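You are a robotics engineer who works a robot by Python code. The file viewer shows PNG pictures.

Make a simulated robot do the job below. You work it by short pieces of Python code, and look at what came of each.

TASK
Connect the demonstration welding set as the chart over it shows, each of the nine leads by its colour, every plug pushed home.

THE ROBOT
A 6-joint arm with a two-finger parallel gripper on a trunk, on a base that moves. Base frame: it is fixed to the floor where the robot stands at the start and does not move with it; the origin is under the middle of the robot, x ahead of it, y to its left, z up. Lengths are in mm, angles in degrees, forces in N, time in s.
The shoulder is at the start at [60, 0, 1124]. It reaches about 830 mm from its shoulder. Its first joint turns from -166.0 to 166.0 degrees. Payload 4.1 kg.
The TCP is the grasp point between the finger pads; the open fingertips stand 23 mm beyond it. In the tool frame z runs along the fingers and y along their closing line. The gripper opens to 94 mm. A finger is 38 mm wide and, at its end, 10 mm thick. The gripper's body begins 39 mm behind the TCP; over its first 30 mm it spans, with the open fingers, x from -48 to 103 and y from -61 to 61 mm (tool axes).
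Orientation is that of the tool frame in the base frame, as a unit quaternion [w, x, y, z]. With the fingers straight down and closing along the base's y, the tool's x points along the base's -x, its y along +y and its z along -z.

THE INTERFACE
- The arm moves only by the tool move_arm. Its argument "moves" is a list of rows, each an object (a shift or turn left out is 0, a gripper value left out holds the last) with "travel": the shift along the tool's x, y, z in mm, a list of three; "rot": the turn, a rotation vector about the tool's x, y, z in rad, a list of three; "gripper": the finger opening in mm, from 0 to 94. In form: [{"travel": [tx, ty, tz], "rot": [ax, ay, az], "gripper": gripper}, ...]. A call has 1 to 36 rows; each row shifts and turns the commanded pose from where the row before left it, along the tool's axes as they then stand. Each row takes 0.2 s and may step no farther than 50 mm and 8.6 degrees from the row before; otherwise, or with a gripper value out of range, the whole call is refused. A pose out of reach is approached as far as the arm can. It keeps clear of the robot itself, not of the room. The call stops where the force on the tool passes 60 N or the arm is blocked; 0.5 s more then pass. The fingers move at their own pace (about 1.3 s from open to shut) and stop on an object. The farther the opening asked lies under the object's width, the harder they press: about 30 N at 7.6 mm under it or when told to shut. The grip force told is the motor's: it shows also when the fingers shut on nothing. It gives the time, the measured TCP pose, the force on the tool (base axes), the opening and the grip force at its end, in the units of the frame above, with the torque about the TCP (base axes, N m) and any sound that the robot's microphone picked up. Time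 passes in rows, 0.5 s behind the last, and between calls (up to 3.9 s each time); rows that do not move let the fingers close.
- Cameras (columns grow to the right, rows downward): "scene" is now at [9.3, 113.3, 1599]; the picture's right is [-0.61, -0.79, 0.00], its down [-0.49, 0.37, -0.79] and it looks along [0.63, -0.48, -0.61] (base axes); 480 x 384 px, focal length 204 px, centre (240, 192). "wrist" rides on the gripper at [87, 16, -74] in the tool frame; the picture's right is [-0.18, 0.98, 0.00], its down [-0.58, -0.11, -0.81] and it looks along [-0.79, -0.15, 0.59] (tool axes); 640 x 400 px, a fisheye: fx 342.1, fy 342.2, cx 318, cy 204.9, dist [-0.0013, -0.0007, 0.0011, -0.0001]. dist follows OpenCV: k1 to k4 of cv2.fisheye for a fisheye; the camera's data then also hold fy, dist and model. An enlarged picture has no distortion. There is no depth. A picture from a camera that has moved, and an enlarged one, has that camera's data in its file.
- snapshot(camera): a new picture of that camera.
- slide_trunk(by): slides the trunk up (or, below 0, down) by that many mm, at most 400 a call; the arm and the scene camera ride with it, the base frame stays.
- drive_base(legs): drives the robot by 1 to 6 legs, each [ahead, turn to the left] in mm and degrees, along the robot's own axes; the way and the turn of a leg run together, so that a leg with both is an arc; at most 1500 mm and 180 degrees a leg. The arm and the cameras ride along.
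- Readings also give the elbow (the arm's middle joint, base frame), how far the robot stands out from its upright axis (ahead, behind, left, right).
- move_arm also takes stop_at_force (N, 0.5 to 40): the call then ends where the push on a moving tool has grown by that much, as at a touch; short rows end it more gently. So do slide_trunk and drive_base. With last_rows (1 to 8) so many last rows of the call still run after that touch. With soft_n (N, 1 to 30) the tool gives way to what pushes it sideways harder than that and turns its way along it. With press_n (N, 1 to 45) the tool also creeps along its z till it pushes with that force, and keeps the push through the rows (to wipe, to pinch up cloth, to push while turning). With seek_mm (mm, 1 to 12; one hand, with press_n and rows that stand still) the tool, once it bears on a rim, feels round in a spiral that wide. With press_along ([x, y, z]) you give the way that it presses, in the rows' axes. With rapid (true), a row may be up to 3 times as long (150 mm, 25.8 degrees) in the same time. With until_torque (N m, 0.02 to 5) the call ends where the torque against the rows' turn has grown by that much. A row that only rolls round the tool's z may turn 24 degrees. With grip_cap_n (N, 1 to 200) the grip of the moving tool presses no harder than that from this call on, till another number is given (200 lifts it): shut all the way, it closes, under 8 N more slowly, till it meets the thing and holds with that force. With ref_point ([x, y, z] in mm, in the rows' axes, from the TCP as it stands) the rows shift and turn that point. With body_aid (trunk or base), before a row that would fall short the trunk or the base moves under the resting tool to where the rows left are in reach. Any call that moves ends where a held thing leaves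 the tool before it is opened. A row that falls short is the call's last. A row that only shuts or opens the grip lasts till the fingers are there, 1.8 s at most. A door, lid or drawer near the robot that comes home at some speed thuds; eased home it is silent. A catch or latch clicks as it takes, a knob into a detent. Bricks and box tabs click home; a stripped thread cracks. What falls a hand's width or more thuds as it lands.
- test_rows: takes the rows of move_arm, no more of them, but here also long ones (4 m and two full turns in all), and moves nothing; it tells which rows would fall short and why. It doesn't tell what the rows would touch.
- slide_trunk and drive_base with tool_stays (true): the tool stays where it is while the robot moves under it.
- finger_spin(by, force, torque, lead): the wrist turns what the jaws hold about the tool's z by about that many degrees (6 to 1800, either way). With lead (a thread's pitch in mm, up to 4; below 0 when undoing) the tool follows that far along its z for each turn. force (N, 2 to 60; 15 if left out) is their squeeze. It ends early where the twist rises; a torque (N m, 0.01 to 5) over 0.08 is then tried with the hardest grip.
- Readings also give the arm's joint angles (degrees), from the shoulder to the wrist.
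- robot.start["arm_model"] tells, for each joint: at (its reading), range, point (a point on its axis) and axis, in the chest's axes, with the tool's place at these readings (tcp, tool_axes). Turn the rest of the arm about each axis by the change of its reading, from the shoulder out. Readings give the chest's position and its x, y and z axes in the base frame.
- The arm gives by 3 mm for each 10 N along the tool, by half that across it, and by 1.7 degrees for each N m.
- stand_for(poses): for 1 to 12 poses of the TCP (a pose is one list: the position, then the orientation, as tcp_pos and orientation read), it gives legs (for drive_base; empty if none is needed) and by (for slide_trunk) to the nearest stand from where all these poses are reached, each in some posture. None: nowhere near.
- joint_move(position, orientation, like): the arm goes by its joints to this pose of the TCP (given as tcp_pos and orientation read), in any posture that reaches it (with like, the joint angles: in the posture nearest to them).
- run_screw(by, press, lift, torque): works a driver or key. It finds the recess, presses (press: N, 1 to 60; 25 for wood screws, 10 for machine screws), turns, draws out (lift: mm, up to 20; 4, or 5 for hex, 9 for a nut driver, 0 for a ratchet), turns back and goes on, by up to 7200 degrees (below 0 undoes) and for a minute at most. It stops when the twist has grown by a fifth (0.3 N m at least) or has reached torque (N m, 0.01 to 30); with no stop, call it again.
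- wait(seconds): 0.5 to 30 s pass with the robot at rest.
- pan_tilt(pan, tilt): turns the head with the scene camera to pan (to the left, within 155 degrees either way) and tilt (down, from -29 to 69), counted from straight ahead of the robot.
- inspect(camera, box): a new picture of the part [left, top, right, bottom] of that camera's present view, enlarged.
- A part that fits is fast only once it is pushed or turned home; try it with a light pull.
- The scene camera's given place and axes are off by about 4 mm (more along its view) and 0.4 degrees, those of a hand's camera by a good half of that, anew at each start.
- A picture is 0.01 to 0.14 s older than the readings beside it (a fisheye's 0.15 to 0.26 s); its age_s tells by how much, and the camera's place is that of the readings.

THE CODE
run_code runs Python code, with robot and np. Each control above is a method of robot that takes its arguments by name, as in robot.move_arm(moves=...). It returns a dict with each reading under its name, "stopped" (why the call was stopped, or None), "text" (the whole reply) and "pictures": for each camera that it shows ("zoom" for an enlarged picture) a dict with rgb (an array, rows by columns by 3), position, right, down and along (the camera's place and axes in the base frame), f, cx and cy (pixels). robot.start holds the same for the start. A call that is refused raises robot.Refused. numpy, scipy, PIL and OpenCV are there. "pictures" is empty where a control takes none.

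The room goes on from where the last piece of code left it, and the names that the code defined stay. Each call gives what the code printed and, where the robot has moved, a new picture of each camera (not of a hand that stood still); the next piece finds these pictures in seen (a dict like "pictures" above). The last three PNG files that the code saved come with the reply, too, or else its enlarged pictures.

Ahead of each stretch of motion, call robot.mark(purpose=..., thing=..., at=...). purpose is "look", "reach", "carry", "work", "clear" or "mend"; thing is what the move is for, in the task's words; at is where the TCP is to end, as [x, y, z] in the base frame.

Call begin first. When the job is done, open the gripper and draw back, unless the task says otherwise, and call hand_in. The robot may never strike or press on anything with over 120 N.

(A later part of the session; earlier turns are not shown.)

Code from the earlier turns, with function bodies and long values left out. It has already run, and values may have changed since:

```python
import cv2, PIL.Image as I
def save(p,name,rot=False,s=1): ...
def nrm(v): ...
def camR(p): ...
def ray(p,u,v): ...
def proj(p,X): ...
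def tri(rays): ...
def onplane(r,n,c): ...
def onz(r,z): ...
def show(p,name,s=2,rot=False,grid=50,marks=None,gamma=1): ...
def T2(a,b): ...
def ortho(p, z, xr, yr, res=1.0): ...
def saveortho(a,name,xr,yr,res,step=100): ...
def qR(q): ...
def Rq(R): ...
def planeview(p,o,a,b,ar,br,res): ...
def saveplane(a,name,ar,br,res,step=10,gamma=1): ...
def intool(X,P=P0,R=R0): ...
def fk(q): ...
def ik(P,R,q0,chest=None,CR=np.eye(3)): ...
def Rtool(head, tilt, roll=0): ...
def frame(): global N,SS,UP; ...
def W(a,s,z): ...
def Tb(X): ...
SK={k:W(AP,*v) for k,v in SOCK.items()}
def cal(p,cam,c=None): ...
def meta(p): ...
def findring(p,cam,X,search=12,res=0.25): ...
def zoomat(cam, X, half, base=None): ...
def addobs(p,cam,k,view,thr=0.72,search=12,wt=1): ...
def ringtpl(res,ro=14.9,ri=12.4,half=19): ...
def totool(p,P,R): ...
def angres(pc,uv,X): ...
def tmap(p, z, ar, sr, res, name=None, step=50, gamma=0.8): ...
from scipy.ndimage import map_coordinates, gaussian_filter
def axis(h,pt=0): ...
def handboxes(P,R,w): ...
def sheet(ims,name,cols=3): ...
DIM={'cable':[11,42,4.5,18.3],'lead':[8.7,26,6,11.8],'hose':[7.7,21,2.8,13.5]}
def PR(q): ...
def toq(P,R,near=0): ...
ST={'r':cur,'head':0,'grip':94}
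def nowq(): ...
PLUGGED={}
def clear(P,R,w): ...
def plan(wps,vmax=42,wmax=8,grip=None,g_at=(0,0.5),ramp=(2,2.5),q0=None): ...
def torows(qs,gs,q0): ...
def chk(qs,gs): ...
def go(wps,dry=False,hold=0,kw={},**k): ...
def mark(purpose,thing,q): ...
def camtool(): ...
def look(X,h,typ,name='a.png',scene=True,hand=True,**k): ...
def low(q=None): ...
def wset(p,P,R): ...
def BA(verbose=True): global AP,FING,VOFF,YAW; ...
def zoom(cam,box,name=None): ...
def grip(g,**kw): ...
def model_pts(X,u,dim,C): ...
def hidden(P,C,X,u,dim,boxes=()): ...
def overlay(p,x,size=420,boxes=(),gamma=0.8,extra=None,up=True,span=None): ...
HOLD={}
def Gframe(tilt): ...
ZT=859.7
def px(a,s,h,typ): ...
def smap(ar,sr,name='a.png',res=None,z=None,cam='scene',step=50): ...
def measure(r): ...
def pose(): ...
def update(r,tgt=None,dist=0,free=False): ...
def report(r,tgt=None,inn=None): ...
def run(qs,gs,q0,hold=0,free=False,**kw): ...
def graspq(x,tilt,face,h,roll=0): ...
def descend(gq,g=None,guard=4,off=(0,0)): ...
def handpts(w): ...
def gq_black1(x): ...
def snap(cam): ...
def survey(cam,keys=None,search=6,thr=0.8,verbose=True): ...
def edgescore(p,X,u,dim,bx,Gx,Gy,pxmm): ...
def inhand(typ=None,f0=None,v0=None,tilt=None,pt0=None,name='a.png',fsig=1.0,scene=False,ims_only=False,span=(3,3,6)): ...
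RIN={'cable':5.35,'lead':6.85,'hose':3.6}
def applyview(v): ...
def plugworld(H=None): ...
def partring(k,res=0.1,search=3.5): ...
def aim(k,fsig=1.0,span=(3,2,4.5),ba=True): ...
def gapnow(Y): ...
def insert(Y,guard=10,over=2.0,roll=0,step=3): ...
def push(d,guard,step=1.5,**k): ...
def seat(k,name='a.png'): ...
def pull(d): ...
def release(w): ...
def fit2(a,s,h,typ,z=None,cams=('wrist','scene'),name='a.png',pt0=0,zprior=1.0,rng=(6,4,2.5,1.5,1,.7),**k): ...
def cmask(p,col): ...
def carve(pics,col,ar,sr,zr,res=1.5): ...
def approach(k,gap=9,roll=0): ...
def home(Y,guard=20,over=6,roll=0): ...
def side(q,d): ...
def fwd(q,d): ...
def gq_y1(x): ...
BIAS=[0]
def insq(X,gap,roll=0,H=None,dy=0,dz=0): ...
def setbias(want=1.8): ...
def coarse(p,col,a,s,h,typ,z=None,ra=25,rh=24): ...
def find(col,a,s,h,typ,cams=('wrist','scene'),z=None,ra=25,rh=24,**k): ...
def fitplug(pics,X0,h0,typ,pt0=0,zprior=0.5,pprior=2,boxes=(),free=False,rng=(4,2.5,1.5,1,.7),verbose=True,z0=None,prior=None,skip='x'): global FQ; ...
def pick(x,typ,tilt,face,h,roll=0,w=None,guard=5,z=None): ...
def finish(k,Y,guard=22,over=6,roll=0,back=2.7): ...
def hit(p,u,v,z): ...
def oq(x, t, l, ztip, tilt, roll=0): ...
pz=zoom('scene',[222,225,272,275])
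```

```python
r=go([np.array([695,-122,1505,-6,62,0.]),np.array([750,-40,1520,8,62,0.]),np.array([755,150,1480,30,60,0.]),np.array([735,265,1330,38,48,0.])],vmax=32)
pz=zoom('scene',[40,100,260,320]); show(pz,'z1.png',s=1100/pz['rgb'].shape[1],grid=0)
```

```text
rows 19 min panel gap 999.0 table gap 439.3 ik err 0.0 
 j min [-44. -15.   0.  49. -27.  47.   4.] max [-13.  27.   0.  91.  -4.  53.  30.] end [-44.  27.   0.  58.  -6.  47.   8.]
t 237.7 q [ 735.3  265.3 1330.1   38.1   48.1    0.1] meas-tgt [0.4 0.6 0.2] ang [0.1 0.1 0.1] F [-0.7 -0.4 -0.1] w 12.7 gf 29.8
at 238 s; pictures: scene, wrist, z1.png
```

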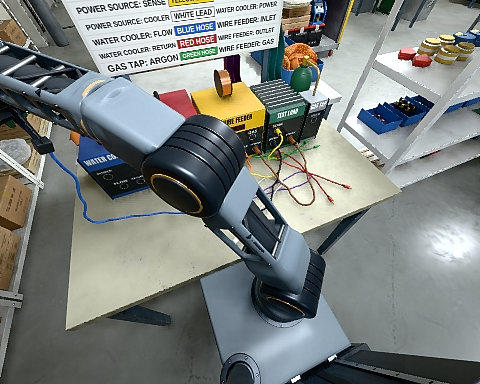

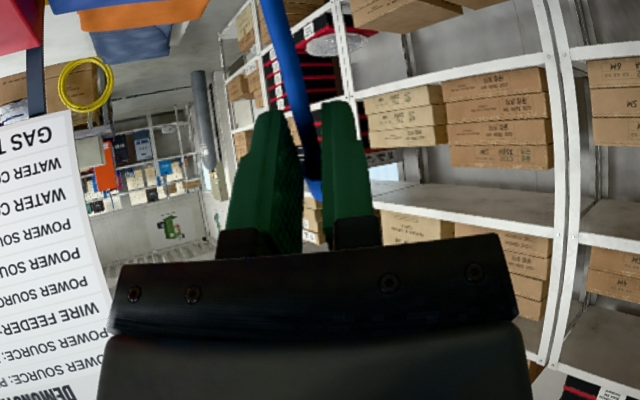

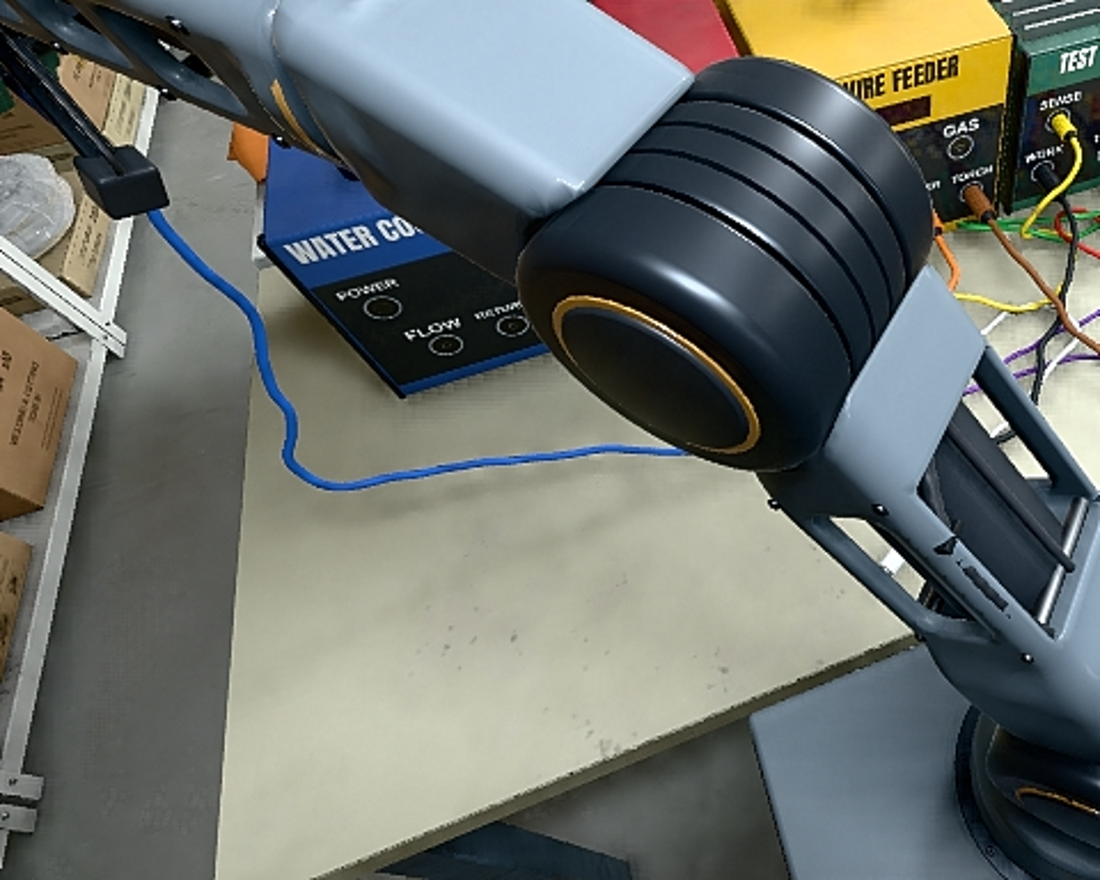

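```python
BIAS[0]=2
so=insq(SK['c_flow'],DIM['hose'][3]+13);print(so)
go([insq(SK['c_flow'],-6)],dry=True)
r=go([np.array([670,335,1180,32,34,0.]),np.array([685,290,1040,14,20,0.]),so+[-25,8,22,0,1,0],so],vmax=34)
Y=aim('c_flow',span=(2,2,8))
pz=zoom('scene',[80,130,260,310]); show(pz,'z1.png',s=1100/pz['rgb'].shape[1],grid=0)
```

```text
[786.03 218.14 936.12   0.    11.23  -0.  ]
rows 12 min panel gap -5.5 table gap 50.2 ik err 0.0 
 j min [-44.  28.   0.  28. -14.  47.   9.] max [-37.  77.   0.  63.  -6.  66.  39.] end [-37.  77.   0.  28.  -7.  66.  39.]
rows 17 min panel gap 27.5 table gap 50.2 ik err 0.0 
 j min [-54.  27.   0.  49. -17.  47.   9.] max [-38.  66.   0.  69.  -6.  57.  48.] end [-38.  66.   0.  49.  -8.  57.  42.]
t 242.3 q [786.4 218.  936.6  -0.1  11.3  -0. ] meas-tgt [ 0.7 -0.2  0.8] ang [-0.1  0.1 -0. ] F [ 0.3 -0.2 -1. ] w 12.7 gf 30.2 
wrist {'p_feeder': (0.92, [0.4, -0.4])}
in hand: face f 37.90 y 0.04 v -19.78 pitch 0.6 score 0.79
numpy/lib/_function_base_impl.py:3065: RuntimeWarning: divide by zero encountered in divide
  c /= stddev[:, None]
numpy/lib/_function_base_impl.py:3065: RuntimeWarning: invalid value encountered in divide
  c /= stddev[:, None]
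numpy/lib/_function_base_impl.py:3066: RuntimeWarning: divide by zero encountered in divide
  c /= stddev[None, :]
ring fit 1.00 shift (right,down,scale) [-3.5  2.8  1. ] | tip - hole (a,s,z) [-12.42  -3.79   3.67] axis [-0.1  1.7] AP 851.1
at 242 s; pictures: scene, wrist, a.png, z1.png
```

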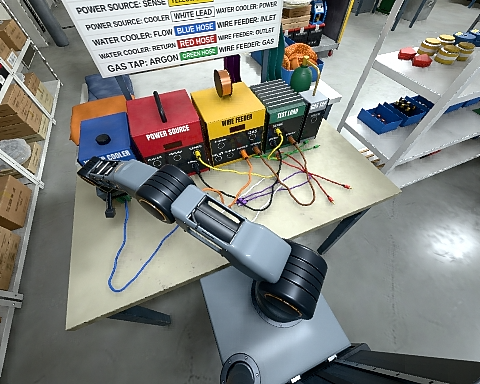

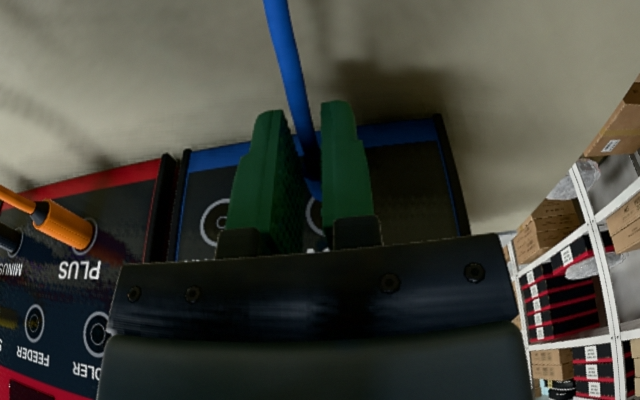

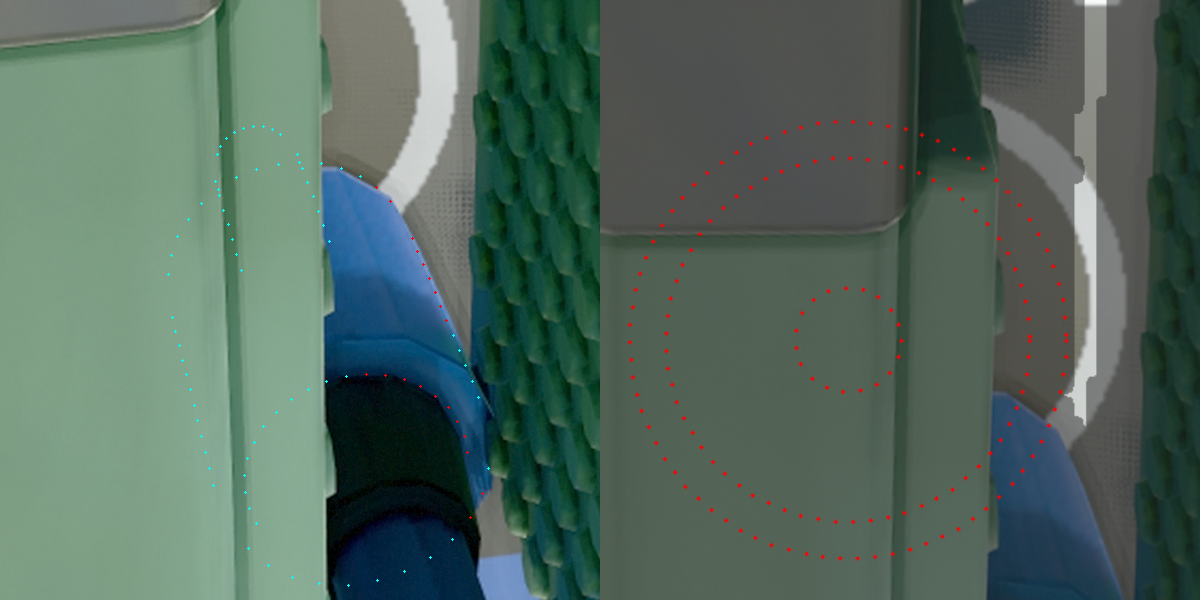

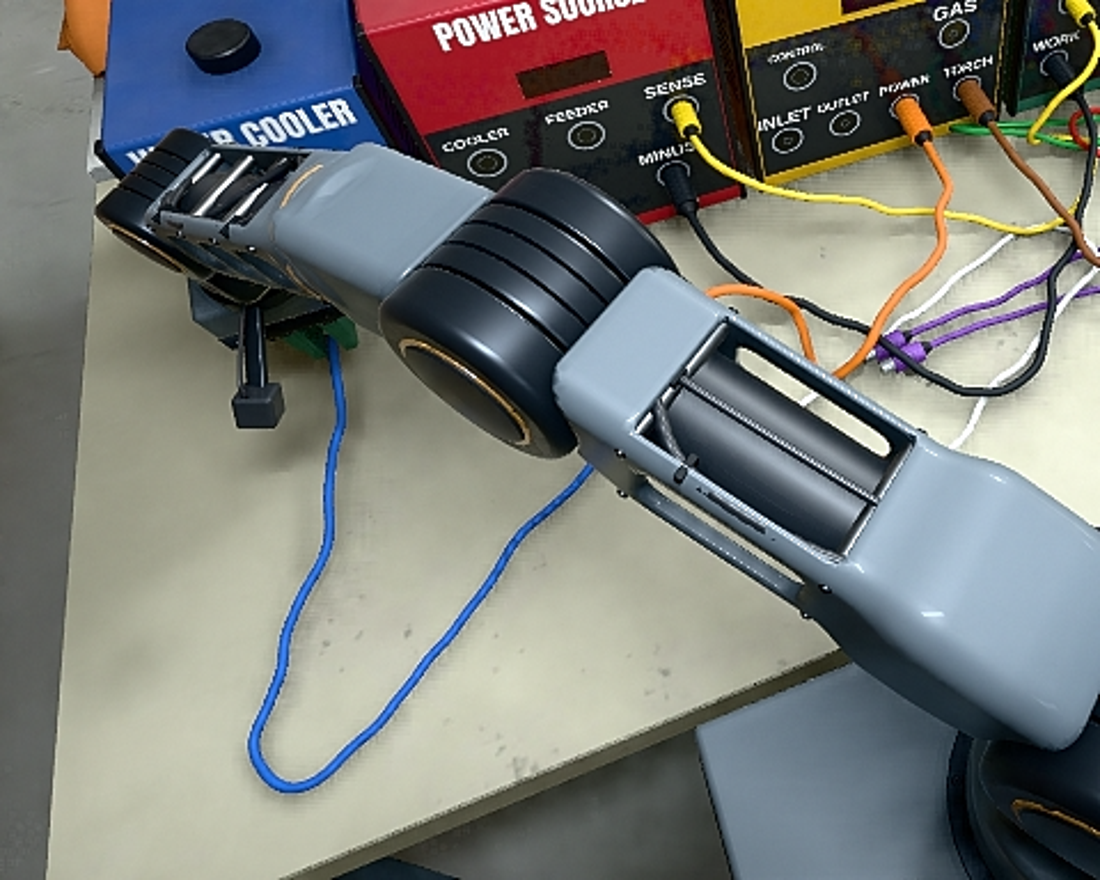

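```python
def partring(k,res=0.1,search=3.5):
    X=SK[k];p0=zoomat('wrist',X,19,snap('wrist'));p=cal(p0,'wrist');h=17+search
    a=planeview(p,X,-SS,-UP,(-h,h+1e-6),(-h,h+1e-6),res);n=a.shape[0];M_=110
    gq_=np.linspace(-h,h,M_);A,B=np.meshgrid(gq_,gq_);Pp=X-A.ravel()[:,None]*SS-B.ravel()[:,None]*UP
    Xp,u=plugworld();dim=np.array(DIM[HOLD['typ']])+[.8,0,1.2,1.0];P,R=pose();hw=ST['r']['width']/2
    bx=[(P,R,np.array([-19.5,hw-.5,-40]),np.array([19.5,hw+16,23.3])),(P,R,np.array([-19.5,-hw-16,-40]),np.array([19.5,-hw+.5,23.3])),(P,R,np.array([-27,-52,-60]),np.array([27,52,-37.5]))]
    d=p['position']-Pp;L_=np.linalg.norm(d,axis=1);d/=L_[:,None];ts=np.arange(.5,130,1.)
    Q=Pp[:,None]+d[:,None]*ts[None,:,None];f=(Q-Xp)@u;rr=np.linalg.norm(Q-Xp-f[...,None]*u,axis=2)
    hd=((f<1)&(f>-dim[1])&(rr<dim[0]))|((f>0)&(f<dim[3])&(rr<dim[2]))
    for (Pt,Rt,lo,hi) in bx: q=(Q-Pt)@Rt;hd|=np.all((q>lo)&(q<hi),axis=2)
    m=cv2.resize((~hd.any(1)).reshape(M_,M_).astype(np.float32),(n,n))>.9
    m&=a.sum(2)>0
    g=a.min(2).astype(np.float32);g=gaussian_filter(g,1.5);gg=np.linspace(-h,h,n);A,B=np.meshgrid(gg,gg)
    m&=np.hypot(A,B)<19
    A,B,gv=A[m][::3],B[m][::3],g[m][::3];ri=RIN[HOLD['typ']]
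    def sc(y):
        r=np.hypot(A-y[0],B-y[1])/y[2];t=np.clip((14.95-r)/.5+.5,0,1)*np.clip((r-12.45)/.5+.5,0,1)+.8*np.exp(-.5*((r-ri)/.33)**2)
        return np.corrcoef(t,gv)[0,1] if t.std()>.05 else -1
    best=max((sc([i,j,1]),i,j) for i in np.arange(-search,search+.1,.7) for j in np.arange(-search,search+.1,.7))
    from scipy.optimize import minimize
    y0=np.array([best[1],best[2],1.]);s=minimize(lambda y:-sc(y)+.01*((y[2]-1)/.005)**2,y0,method='Nelder-Mead',options=dict(initial_simplex=y0+np.r_[np.zeros((1,3)),np.diag([.4,.4,.01])],xatol=.01))
    Y=X-SS*s.x[0]-UP*s.x[1]
    im=(255*(a/255.)**.6).astype(np.uint8);im[~m]=im[~m]//2+20
    for rad in (14.95,12.45,ri):
        for ph in np.arange(0,6.28,.8/rad*1.5): cv2.circle(im,(int((s.x[0]+h+rad*s.x[2]*np.cos(ph))/res),int((s.x[1]+h+rad*s.x[2]*np.sin(ph))/res)),1,(255,0,0),-1)
    return Y,-s.fun,s.x,cv2.resize(im,(600,600))
print(RIN)
Y=aim('c_flow',span=(2,2,8),ba=False)
setbias(1.5)
pz=zoomat('scene',plugworld()[0],45);show(pz,'z1.png',s=900/pz['rgb'].shape[1],grid=0,gamma=.7)
```

```text
{'cable': 5.35, 'lead': 6.85, 'hose': 3.6}
in hand: face f 38.04 y 0.03 v -19.71 pitch 1.0 score 0.78
ring fit 0.98 shift (right,down,scale) [0.56 0.07 1.  ] | tip - hole (a,s,z) [-12.29   0.27   1.1 ] axis [-0.1  2.1] AP 851.1
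bias 2.75 hand to panel at home 1.8
at 242 s; pictures: a.png, z1.png
```

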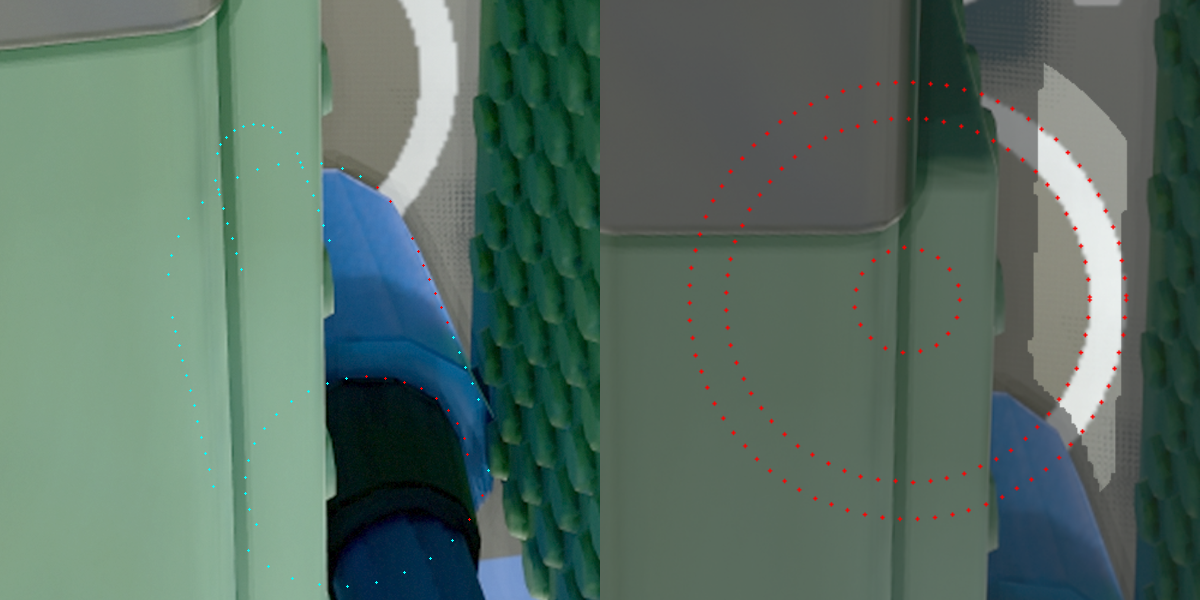

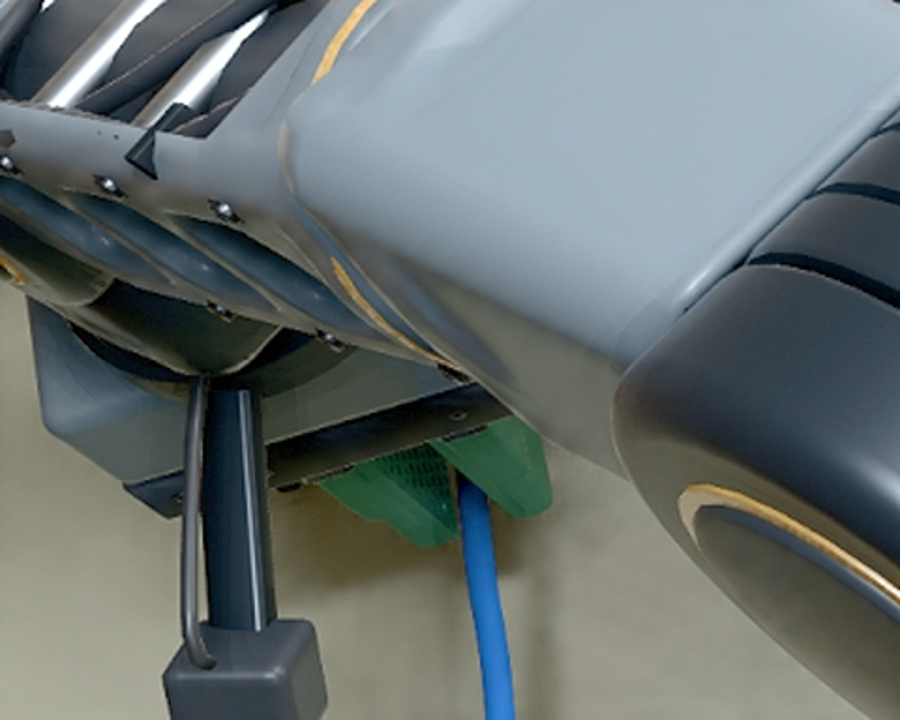

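```python
HOLD.update(f=37.7,v=-19.5,pt=.8);setbias(1.5)
mark('work','blue hose',insq(Y,0))
ok=finish('c_flow',Y,guard=20,over=5.5,back=2.5);print(ok,PLUGGED)
ims=inhand(ims_only=True,fsig=1.5,span=(3,2,6));sheet(ims,'a.png')
```

```text
bias 2.75 hand to panel at home 1.7
t 244.9 q [813.1 217.8 935.3  -0.1  11.6   0. ] meas-tgt [0. 0. 0.] ang [-0.1 -0.5  0. ] F [-10.   -1.2   0.3] w 12.7 gf 29.8 
    heard: snap
gap [-0.13 -0.24  0.45] torque [0.05, 0.16, -0.03]
t 246.2 q [812.8 217.4 934.8   0.2  12.4   0.2] meas-tgt [0. 0. 0.] ang [0.2 0.8 0.2] F [ 9.4  2.3 -1.5] w 12.7 gf 30.0 
    mean force: [8.84, 1.81, -1.86]
pull 8.5 N, moved -0.3 gap [-0.08 -0.05  0.4 ]
True {'p_minus': 'cable', 't_work': 'cable', 't_sense': 'lead', 'p_sense': 'lead', 'f_torch': 'cable', 't_torch': 'cable', 'p_plus': 'cable', 'f_power': 'cable', 'c_flow': 'hose'}
in hand: face f 38.08 y 0.07 v -18.83 pitch 3.5 score 0.82
at 246 s; pictures: scene, wrist, a.png
```

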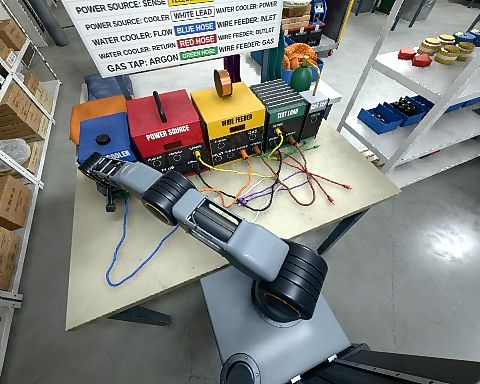

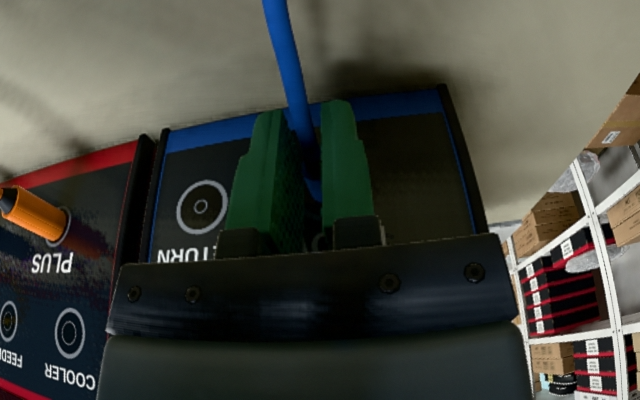

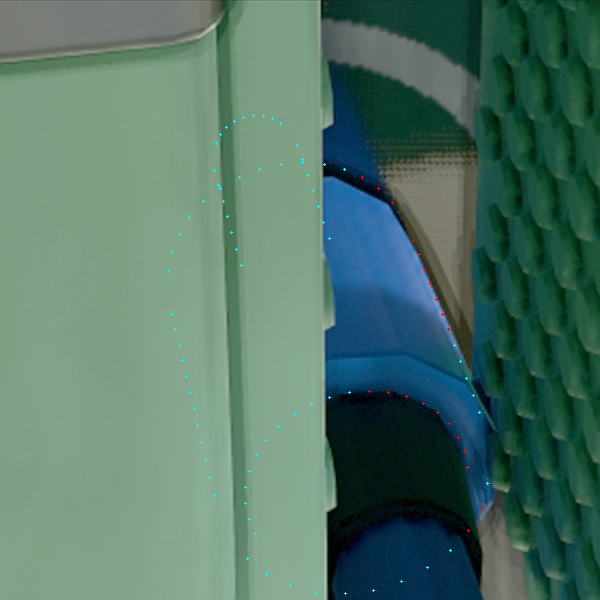

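```python
q=nowq();BIAS[0]=0
print([hit(cal(pz,'scene'),0,0,ZT) for _ in range(0)])
b=cal(snap('scene'),'scene')
for uv in [(118,290),(148,262),(166,238),(178,227)]: print(uv,hit(b,uv[0],uv[1],ZT+5).round(0))
mark('clear','blue hose',q+[-14,0,40,0,0,0])
qs=[q+[1.5,0,0,0,0,0],q+[2.5,0,0,0,0,0]]
r=run(qs,[28,28],q,free=True)
hv=np.array([630,80,965,-50,8,0.])
mark('reach','blue hose',hv)
r=go([q+[-14,0,36,0,0,0],np.array([720,160,1000,-22,10,0.]),hv],grip=27)
```

```text
[]
(118, 290) [476. 287. 865.]
(148, 262) [530. 186. 865.]
(166, 238) [593. 113. 865.]
(178, 227) [620.  63. 865.]
t 247.2 q [812.8 217.7 935.9   0.3  11.9   0.2] meas-tgt [0. 0. 0.] ang [ 0.1 -0.5  0. ] F [-0.6  0.5 -0.3] w 28.5 gf 0.1 
rows 10 min panel gap 4.3 table gap 60.9 ik err 0.0 
 j min [-38.  31.   0.  39. -12.  41.  40.] max [-37.  70.   0. 108.  -8.  61.  96.] end [-37.  31.   0. 108. -12.  41.  96.]
t 249.6 q [629.3  80.2 964.2 -50.3   8.2   0.1] meas-tgt [-1.2  0.3 -1.3] ang [-0.3  0.2  0.1] F [ 0.2 -0.8 -0.3] w 27.3 gf 0.1
at 250 s; pictures: scene, wrist
```

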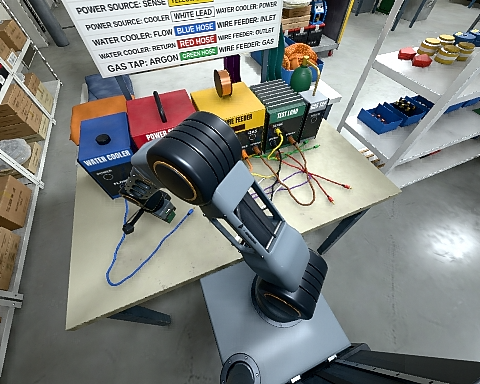

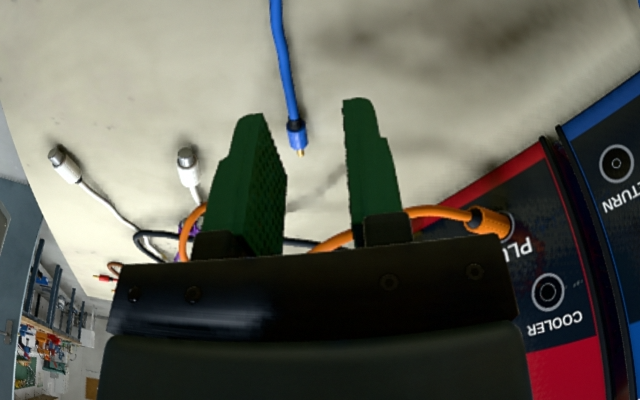

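```python
b=cal(snap('scene'),'scene');print(hit(b,191,211,ZT+7))
F=hit(b,191.5,210.5,ZT+7)
x=find('blue',F[0],F[1],-50,'hose',name='a.png',ra=14,rh=16)
```

```text
[667.94  -0.68 866.7 ]
coarse 674.6 -12.3 -62 face [669.09  -7.94 867.71] head(table) -58.0 pitch -2.3  n 147 med 0.15
at 250 s; pictures: a.png
```

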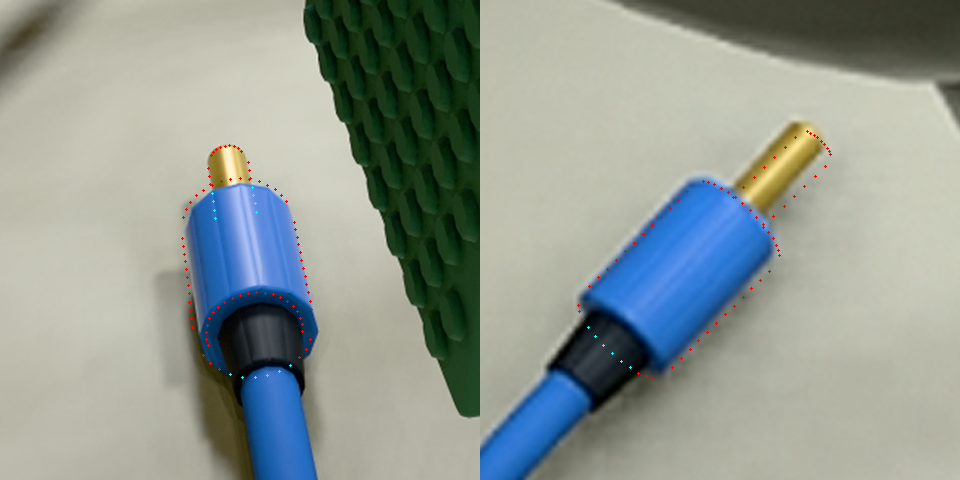

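```python
gq=oq(x,-37.2,0,ZT,10.3)
r=go([gq+[0,0,26,0,0,0]],grip=26,vmax=20)
x=fit2(669,-7.5,-57.5,'hose',cams=('wrist',),name='b.png',rng=(3,2,1.5,1,.7),zprior=.7)
```

```text
rows 6 min panel gap 150.3 table gap 26.0 ik err 0.0 
 j min [-37.  31.   0. 109. -19.  33.  97.] max [-31.  37.   0. 111. -13.  40. 104.] end [-31.  37.   0. 111. -19.  33. 104.]
t 251.3 q [649.3  23.8 912.1 -58.   10.4  -0. ] meas-tgt [-0.3  0.5  0.8] ang [ 0.   0.1 -0. ] F [-0.8 -0.6 -0.7] w 26.3 gf 0.1 
face [671.87  -8.85 866.03] head(table) -56.2 pitch 1.1  n 73 med 0.09
at 251 s; pictures: scene, wrist, b.png
```

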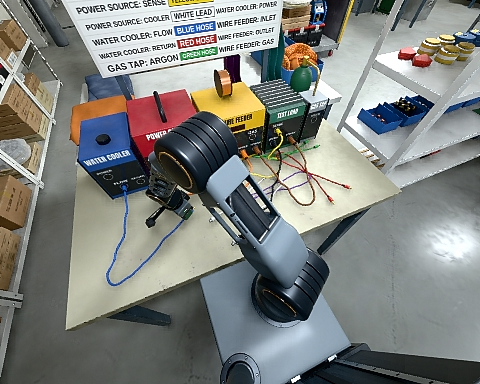

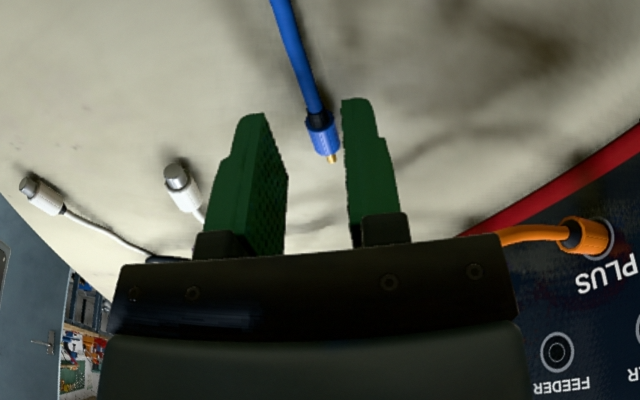

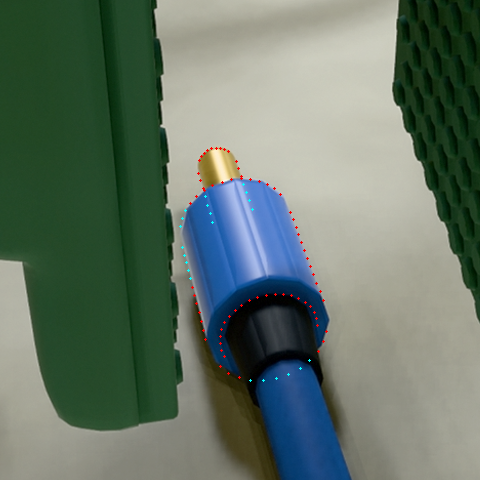

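```python
ok=pick(x,'hose',10.4,37.4,8.0,w=24,guard=6);print(ok,HOLD)
```

```text
t 252.8 q [651.   21.8 885.1 -56.2  10.4   0. ] meas-tgt [-0.3 -1.2  1.3] ang [-0.  0.  0.] F [-0.  -1.2  3.9] w 24.2 gf 0.1 
t 253.8 q [651.   21.8 885.1 -56.2  10.4   0. ]  F [-0.9 -1.7  5.7] w 12.7 gf 30.2 
    mean force: [-0.65, -0.82, 5.43]
in hand: face f 37.67 y 0.03 v -19.41 pitch 4.8 score 0.82
True {'typ': 'hose', 'tilt': 10.4, 'f': np.float64(37.67389068903071), 'v': np.float64(-19.411956316649768), 'pt': np.float64(4.780158538936087), 'y': np.float64(0.02884445262856489), 'yaw': 0, 'x': array([ 37.67,   0.03, -19.41,   0.  ,   4.78,   7.  ,  21.  ,   2.6 ,  14.  ])}
at 254 s; pictures: scene, wrist, a.png
```

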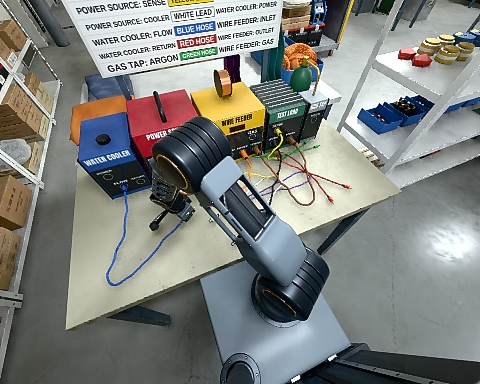

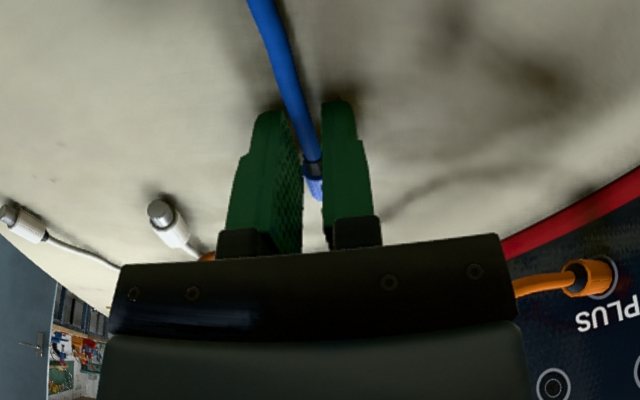

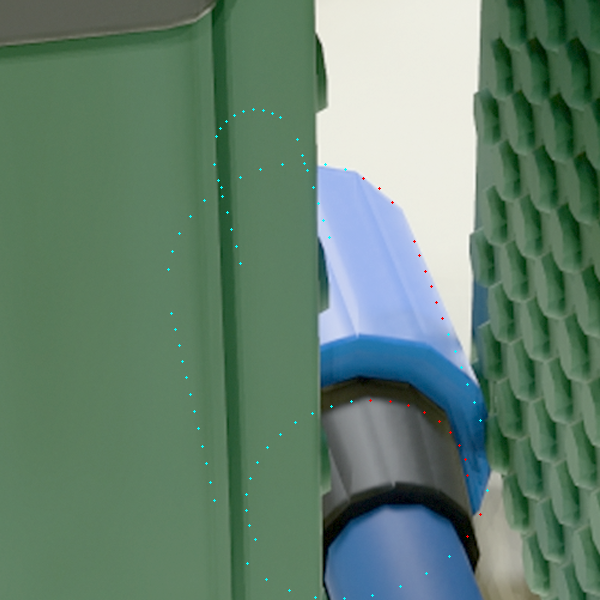

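```python
HOLD.update(f=37.7,v=-19.6,pt=.8);BIAS[0]=2.75;q=nowq()
so=insq(SK['f_inlet'],DIM['hose'][3]+9);print(so)
mark('carry','blue hose',so)
r=go([q+[2,-2,30,0,0,0],np.array([680,-30,995,-45,12,0.]),np.array([745,-160,1030,-15,13,0.]),so+[-4,0,55,0,0,0],so],vmax=34)
Y=aim('f_inlet',span=(1.5,1.5,3))
pz=zoom('scene',[130,120,330,320]); show(pz,'z1.png',s=1100/pz['rgb'].shape[1],grid=0)
```

```text
[ 789.79 -183.92  935.21   -0.     12.35    0.  ]
rows 15 min panel gap 24.9 table gap 8.8 ik err 0.0 
 j min [-30.  22.   0.  96. -20.  30.  -3.] max [  2.  42.   0. 112.   1.  40. 104.] end [ 2. 42.  0. 96.  1. 30. -3.]
t 257.2 q [ 789.2 -184.1  935.6   -0.1   12.3   -0.2] meas-tgt [-1.2 -0.3  0.7] ang [-0.1 -0.  -0.2] F [0.3 0.6 0.4] w 12.6 gf 30.0 
wrist {'f_gas': (0.91, [-0.2, 0.4])}
in hand: face f 37.95 y 0.11 v -19.49 pitch 1.8 score 0.73
ring fit 0.94 shift (right,down,scale) [ 0.03 -0.39  1.  ] | tip - hole (a,s,z) [-9.4  -0.01  0.34] axis [-0.   3.7] AP 851.1
at 258 s; pictures: scene, wrist, a.png, z1.png
```

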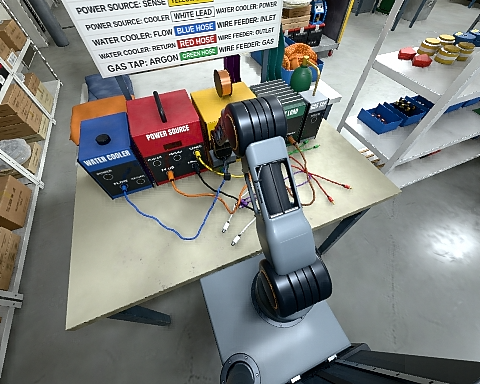

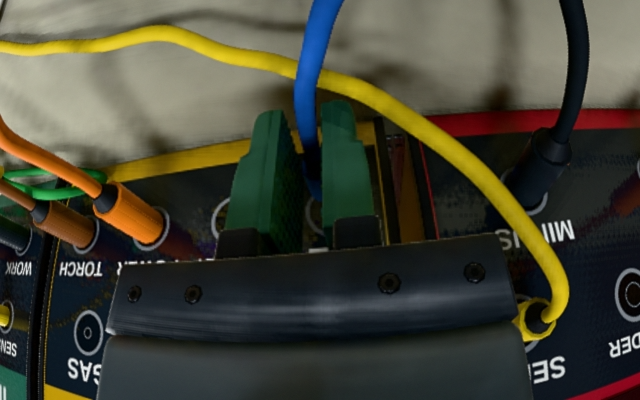

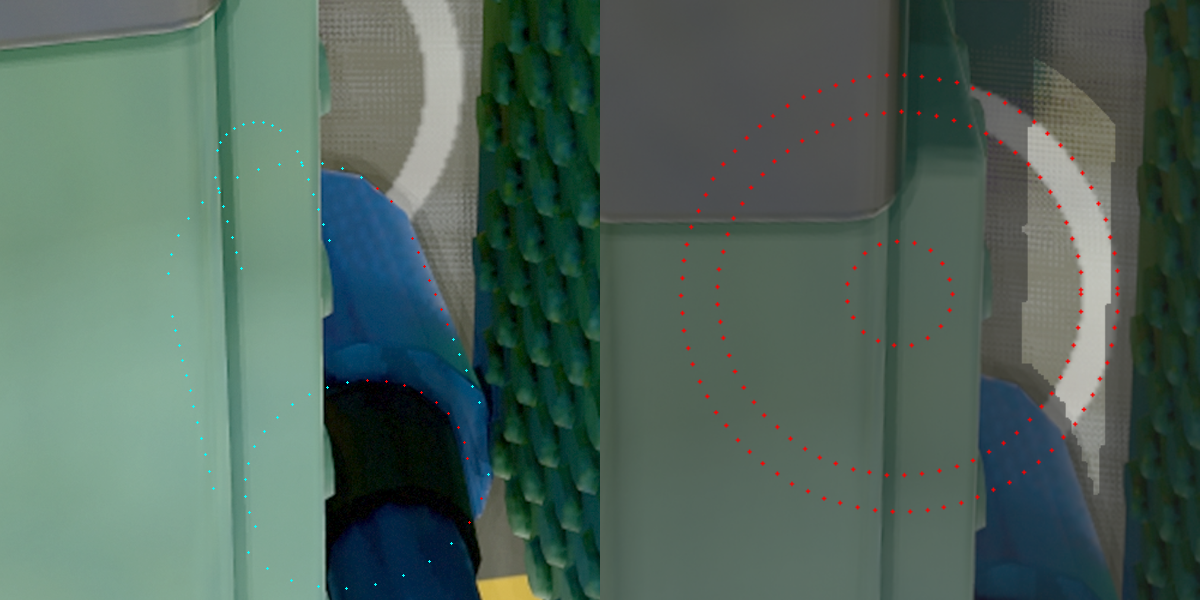

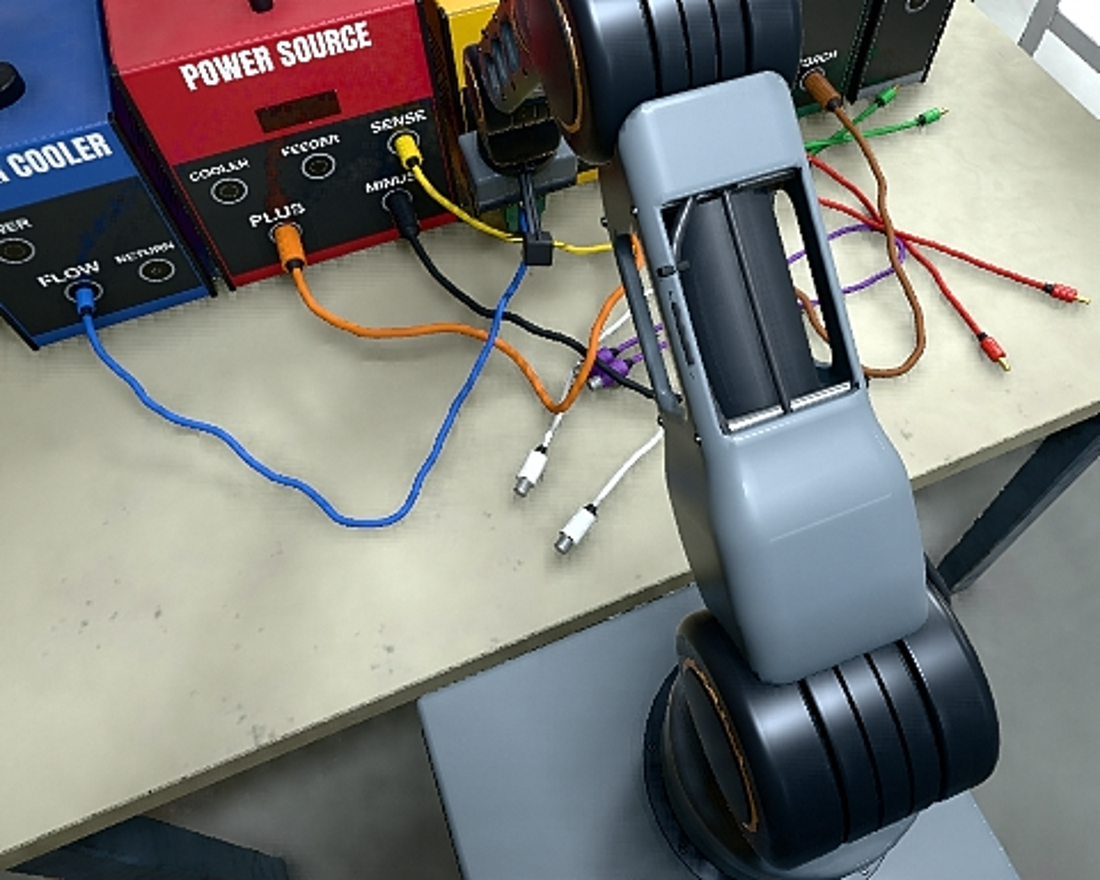

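```python
HOLD.update(f=37.6,v=-19.6,pt=.9);setbias(1.5)
mark('work','blue hose',insq(Y,0))
ok=finish('f_inlet',Y,guard=20,over=5.5,back=1.2);print(ok,PLUGGED)
ims=inhand(ims_only=True,fsig=1.5,span=(3,2,6));sheet(ims,'a.png')
```

```text
bias 2.75 hand to panel at home 1.7
t 259.9 q [ 813.2 -184.1  935.1   -0.    12.1    0.2] meas-tgt [0. 0. 0.] ang [-0.  -0.2  0.2] F [-15.9   0.    2.5] w 12.6 gf 30.2 
    heard: snap
gap [-0.22  0.03  1.06] torque [-0.04, -0.36, 0.03]
t 261.0 q [ 813.4 -183.9  935.6   -0.2   12.5    0. ] meas-tgt [0. 0. 0.] ang [-0.2  0.4 -0.1] F [ 2.3 -2.1  0.4] w 12.6 gf 30.0 
    mean force: [1.83, -1.95, -0.03]
pull 2.1 N, moved 0.2 gap [-0.59 -0.04  0.28]
True {'p_minus': 'cable', 't_work': 'cable', 't_sense': 'lead', 'p_sense': 'lead', 'f_torch': 'cable', 't_torch': 'cable', 'p_plus': 'cable', 'f_power': 'cable', 'c_flow': 'hose', 'f_inlet': 'hose'}
in hand: face f 37.91 y 0.02 v -19.54 pitch 1.5 score 0.74
at 261 s; pictures: scene, wrist, a.png
```

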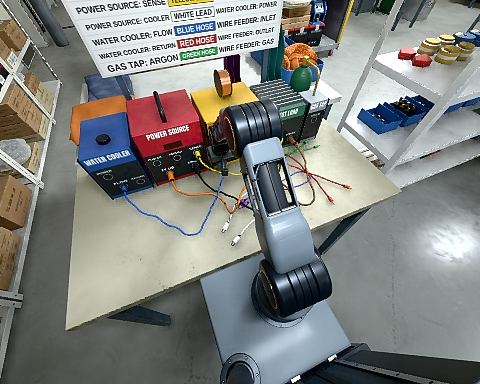

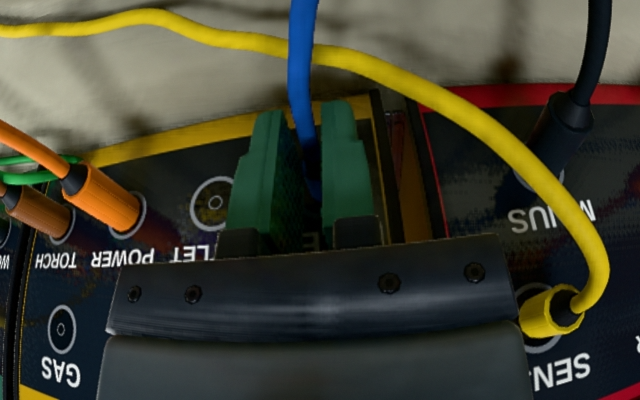

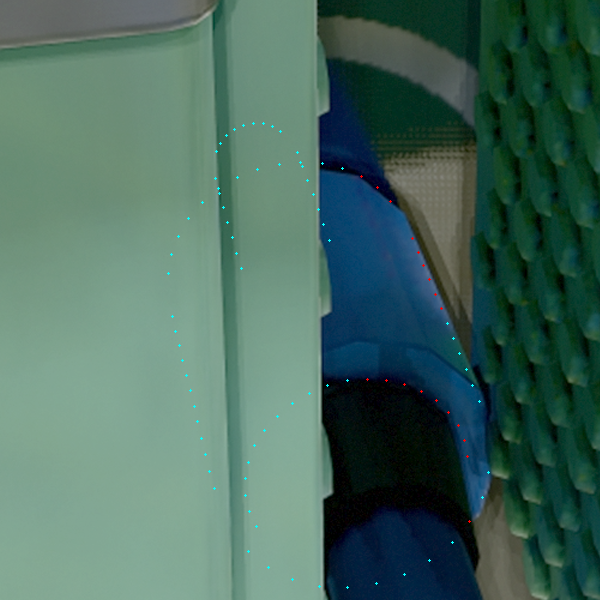

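```python
b=cal(snap('scene'),'scene');F=hit(b,348,186.3,ZT+7);print(F)
x=find('red',F[0],F[1],-130,'hose',cams=('scene',),name='b.png',ra=16,rh=20)
```

```text
[ 528.74 -658.22  866.7 ]
coarse 519.7 -655.7 -134 face [ 521.2  -658.9   866.54] head(table) -139.4 pitch 0.1  n 66 med 0.02
at 261 s; pictures: b.png
```

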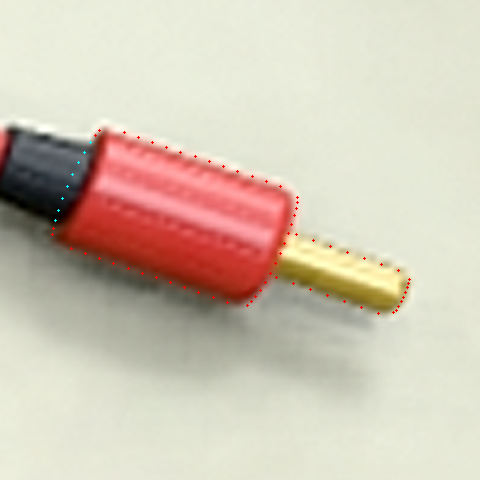

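```python
q=nowq();BIAS[0]=0
gq=oq(x,-37.4,0,ZT,10.4);print(gq)
mark('clear','blue hose',q+[-12,-3,50,0,0,0])
r=run([q+[.5,0,0,0,0,0]]*2,[27,27],q,free=True)
mark('reach','red hose',gq)
r=go([q+[-12,-3,45,0,0,0],np.array([730,-290,1035,-35,12,0.]),np.array([610,-540,1010,-115,11,0.]),gq+[0,0,55,0,0,0],gq+[0,0,27,0,0,0]],grip=26)
x=fit2(521.2,-658.9,-139,'hose',cams=('wrist',),name='b.png',rng=(3,2,1.5,1,.7),zprior=.7)
pz=zoom('scene',[250,125,340,215]); show(pz,'z1.png',s=1100/pz['rgb'].shape[1],grid=0)
```

```text
[ 549.6  -634.57  885.75 -139.41   10.4     0.  ]
t 262.0 q [ 812.4 -183.5  935.1   -0.1   12.5    0. ] meas-tgt [0. 0. 0.] ang [ 0.1  0.  -0. ] F [-0.8 -0.4 -1.2] w 26.5 gf 0.1 
rows 22 min panel gap 4.3 table gap 27.0 ik err 0.0 
 j min [  2.  24.   0.  80. -14.  34.  -3.] max [ 55.  52.   0. 106.   1.  52.  94.] end [ 55.  52.   0.  80. -14.  48.  94.]
t 266.9 q [ 550.5 -634.3  913.2 -139.5   10.6   -0.1] meas-tgt [1.4 0.4 0.8] ang [-0.1  0.2 -0.1] F [-0.8 -0.6  0.5] w 26.5 gf 0.0 
face [ 520.32 -657.37  866.07] head(table) -138.9 pitch 1.7  n 81 med 0.06
at 267 s; pictures: scene, wrist, b.png, z1.png
```

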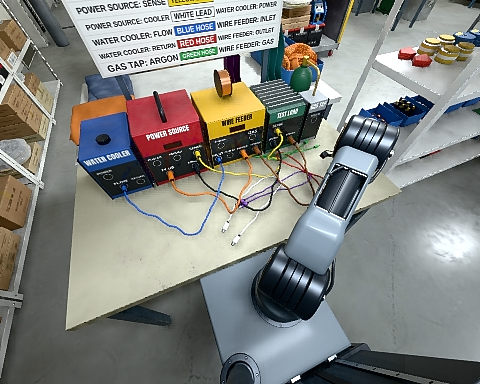

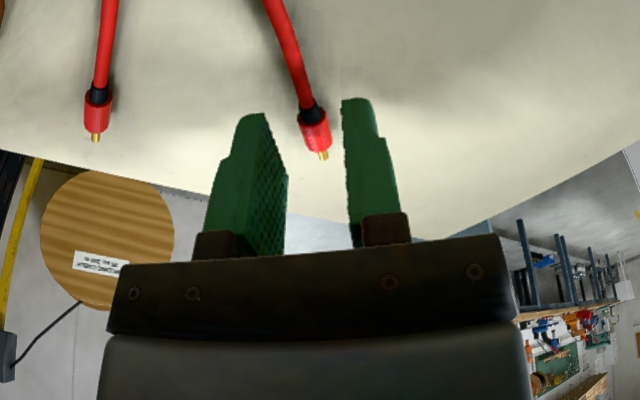

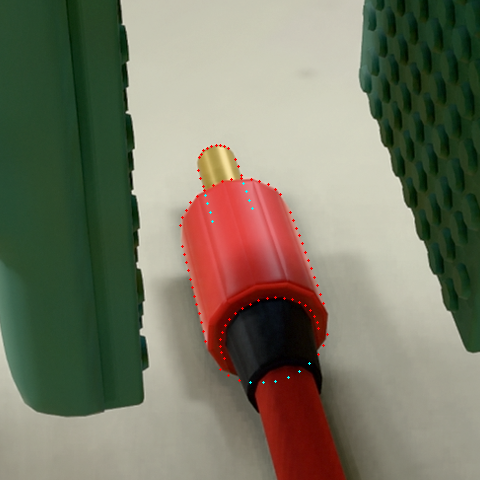

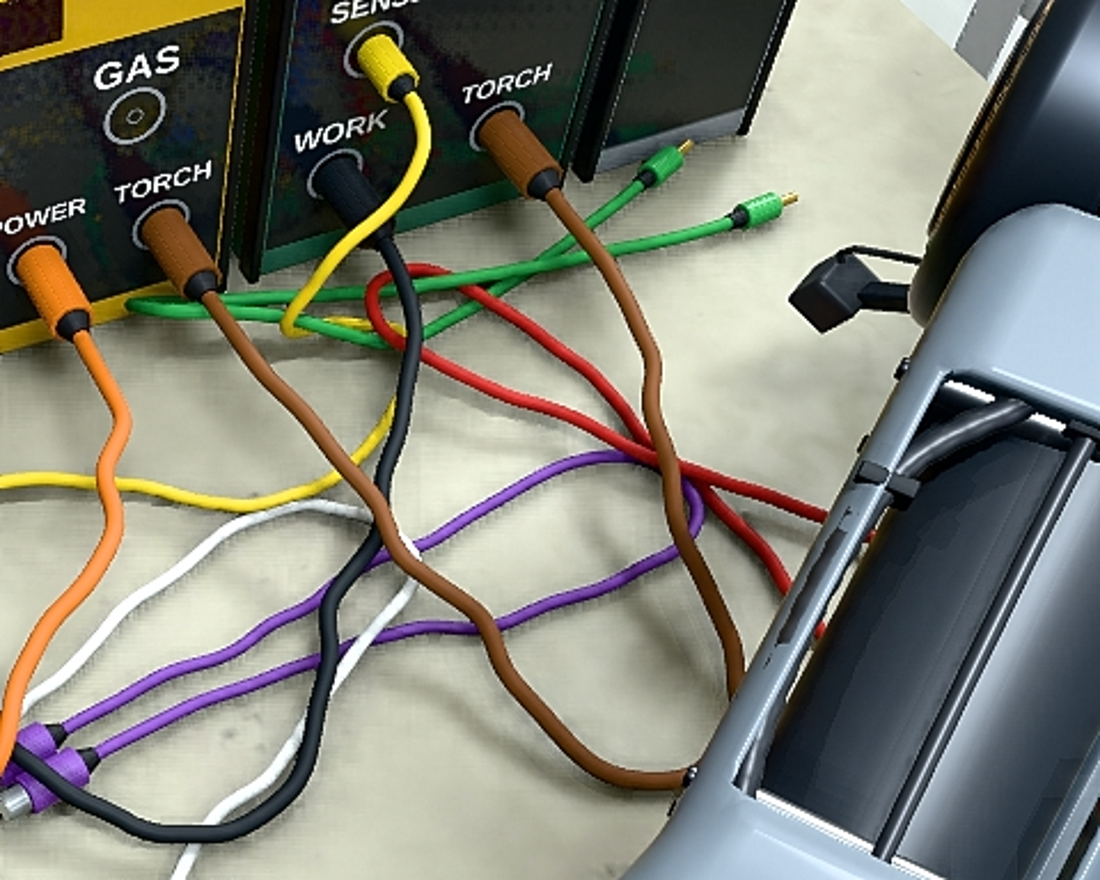

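```python
def hosefix():
    # the in-hand fit of a hose plug is weak in pitch: hold it near level
    inhand('hose',37.6,-19.5,HOLD['tilt'],.8,fsig=.8,span=(1,1,0))
ok=pick(x,'hose',10.4,37.5,7.8,w=24,guard=6);print(ok,HOLD)
```

```text
t 268.5 q [ 549.1 -633.1  885.1 -138.8   10.4   -0. ] meas-tgt [ 1.3 -0.9  0.8] ang [ 0.1 -0.  -0. ] F [-0.3  0.5 -0.4] w 24.1 gf 0.1 
t 269.3 q [ 549.1 -633.1  885.1 -138.8   10.4   -0. ]  F [-0.1 -0.7  1. ] w 12.4 gf 30.2 
    mean force: [0.22, 0.04, 0.19]
in hand: face f 38.74 y 0.08 v -19.75 pitch 3.3 score 0.81
True {'typ': 'hose', 'tilt': 10.4, 'f': np.float64(38.74253037111055), 'v': np.float64(-19.751112611844086), 'pt': np.float64(3.2598457534390763), 'y': np.float64(0.08277886003038282), 'yaw': 0, 'x': array([ 38.74,   0.08, -19.75,   0.  ,   3.26,   7.  ,  21.  ,   2.6 ,  14.  ])}
at 269 s; pictures: scene, wrist, a.png
```

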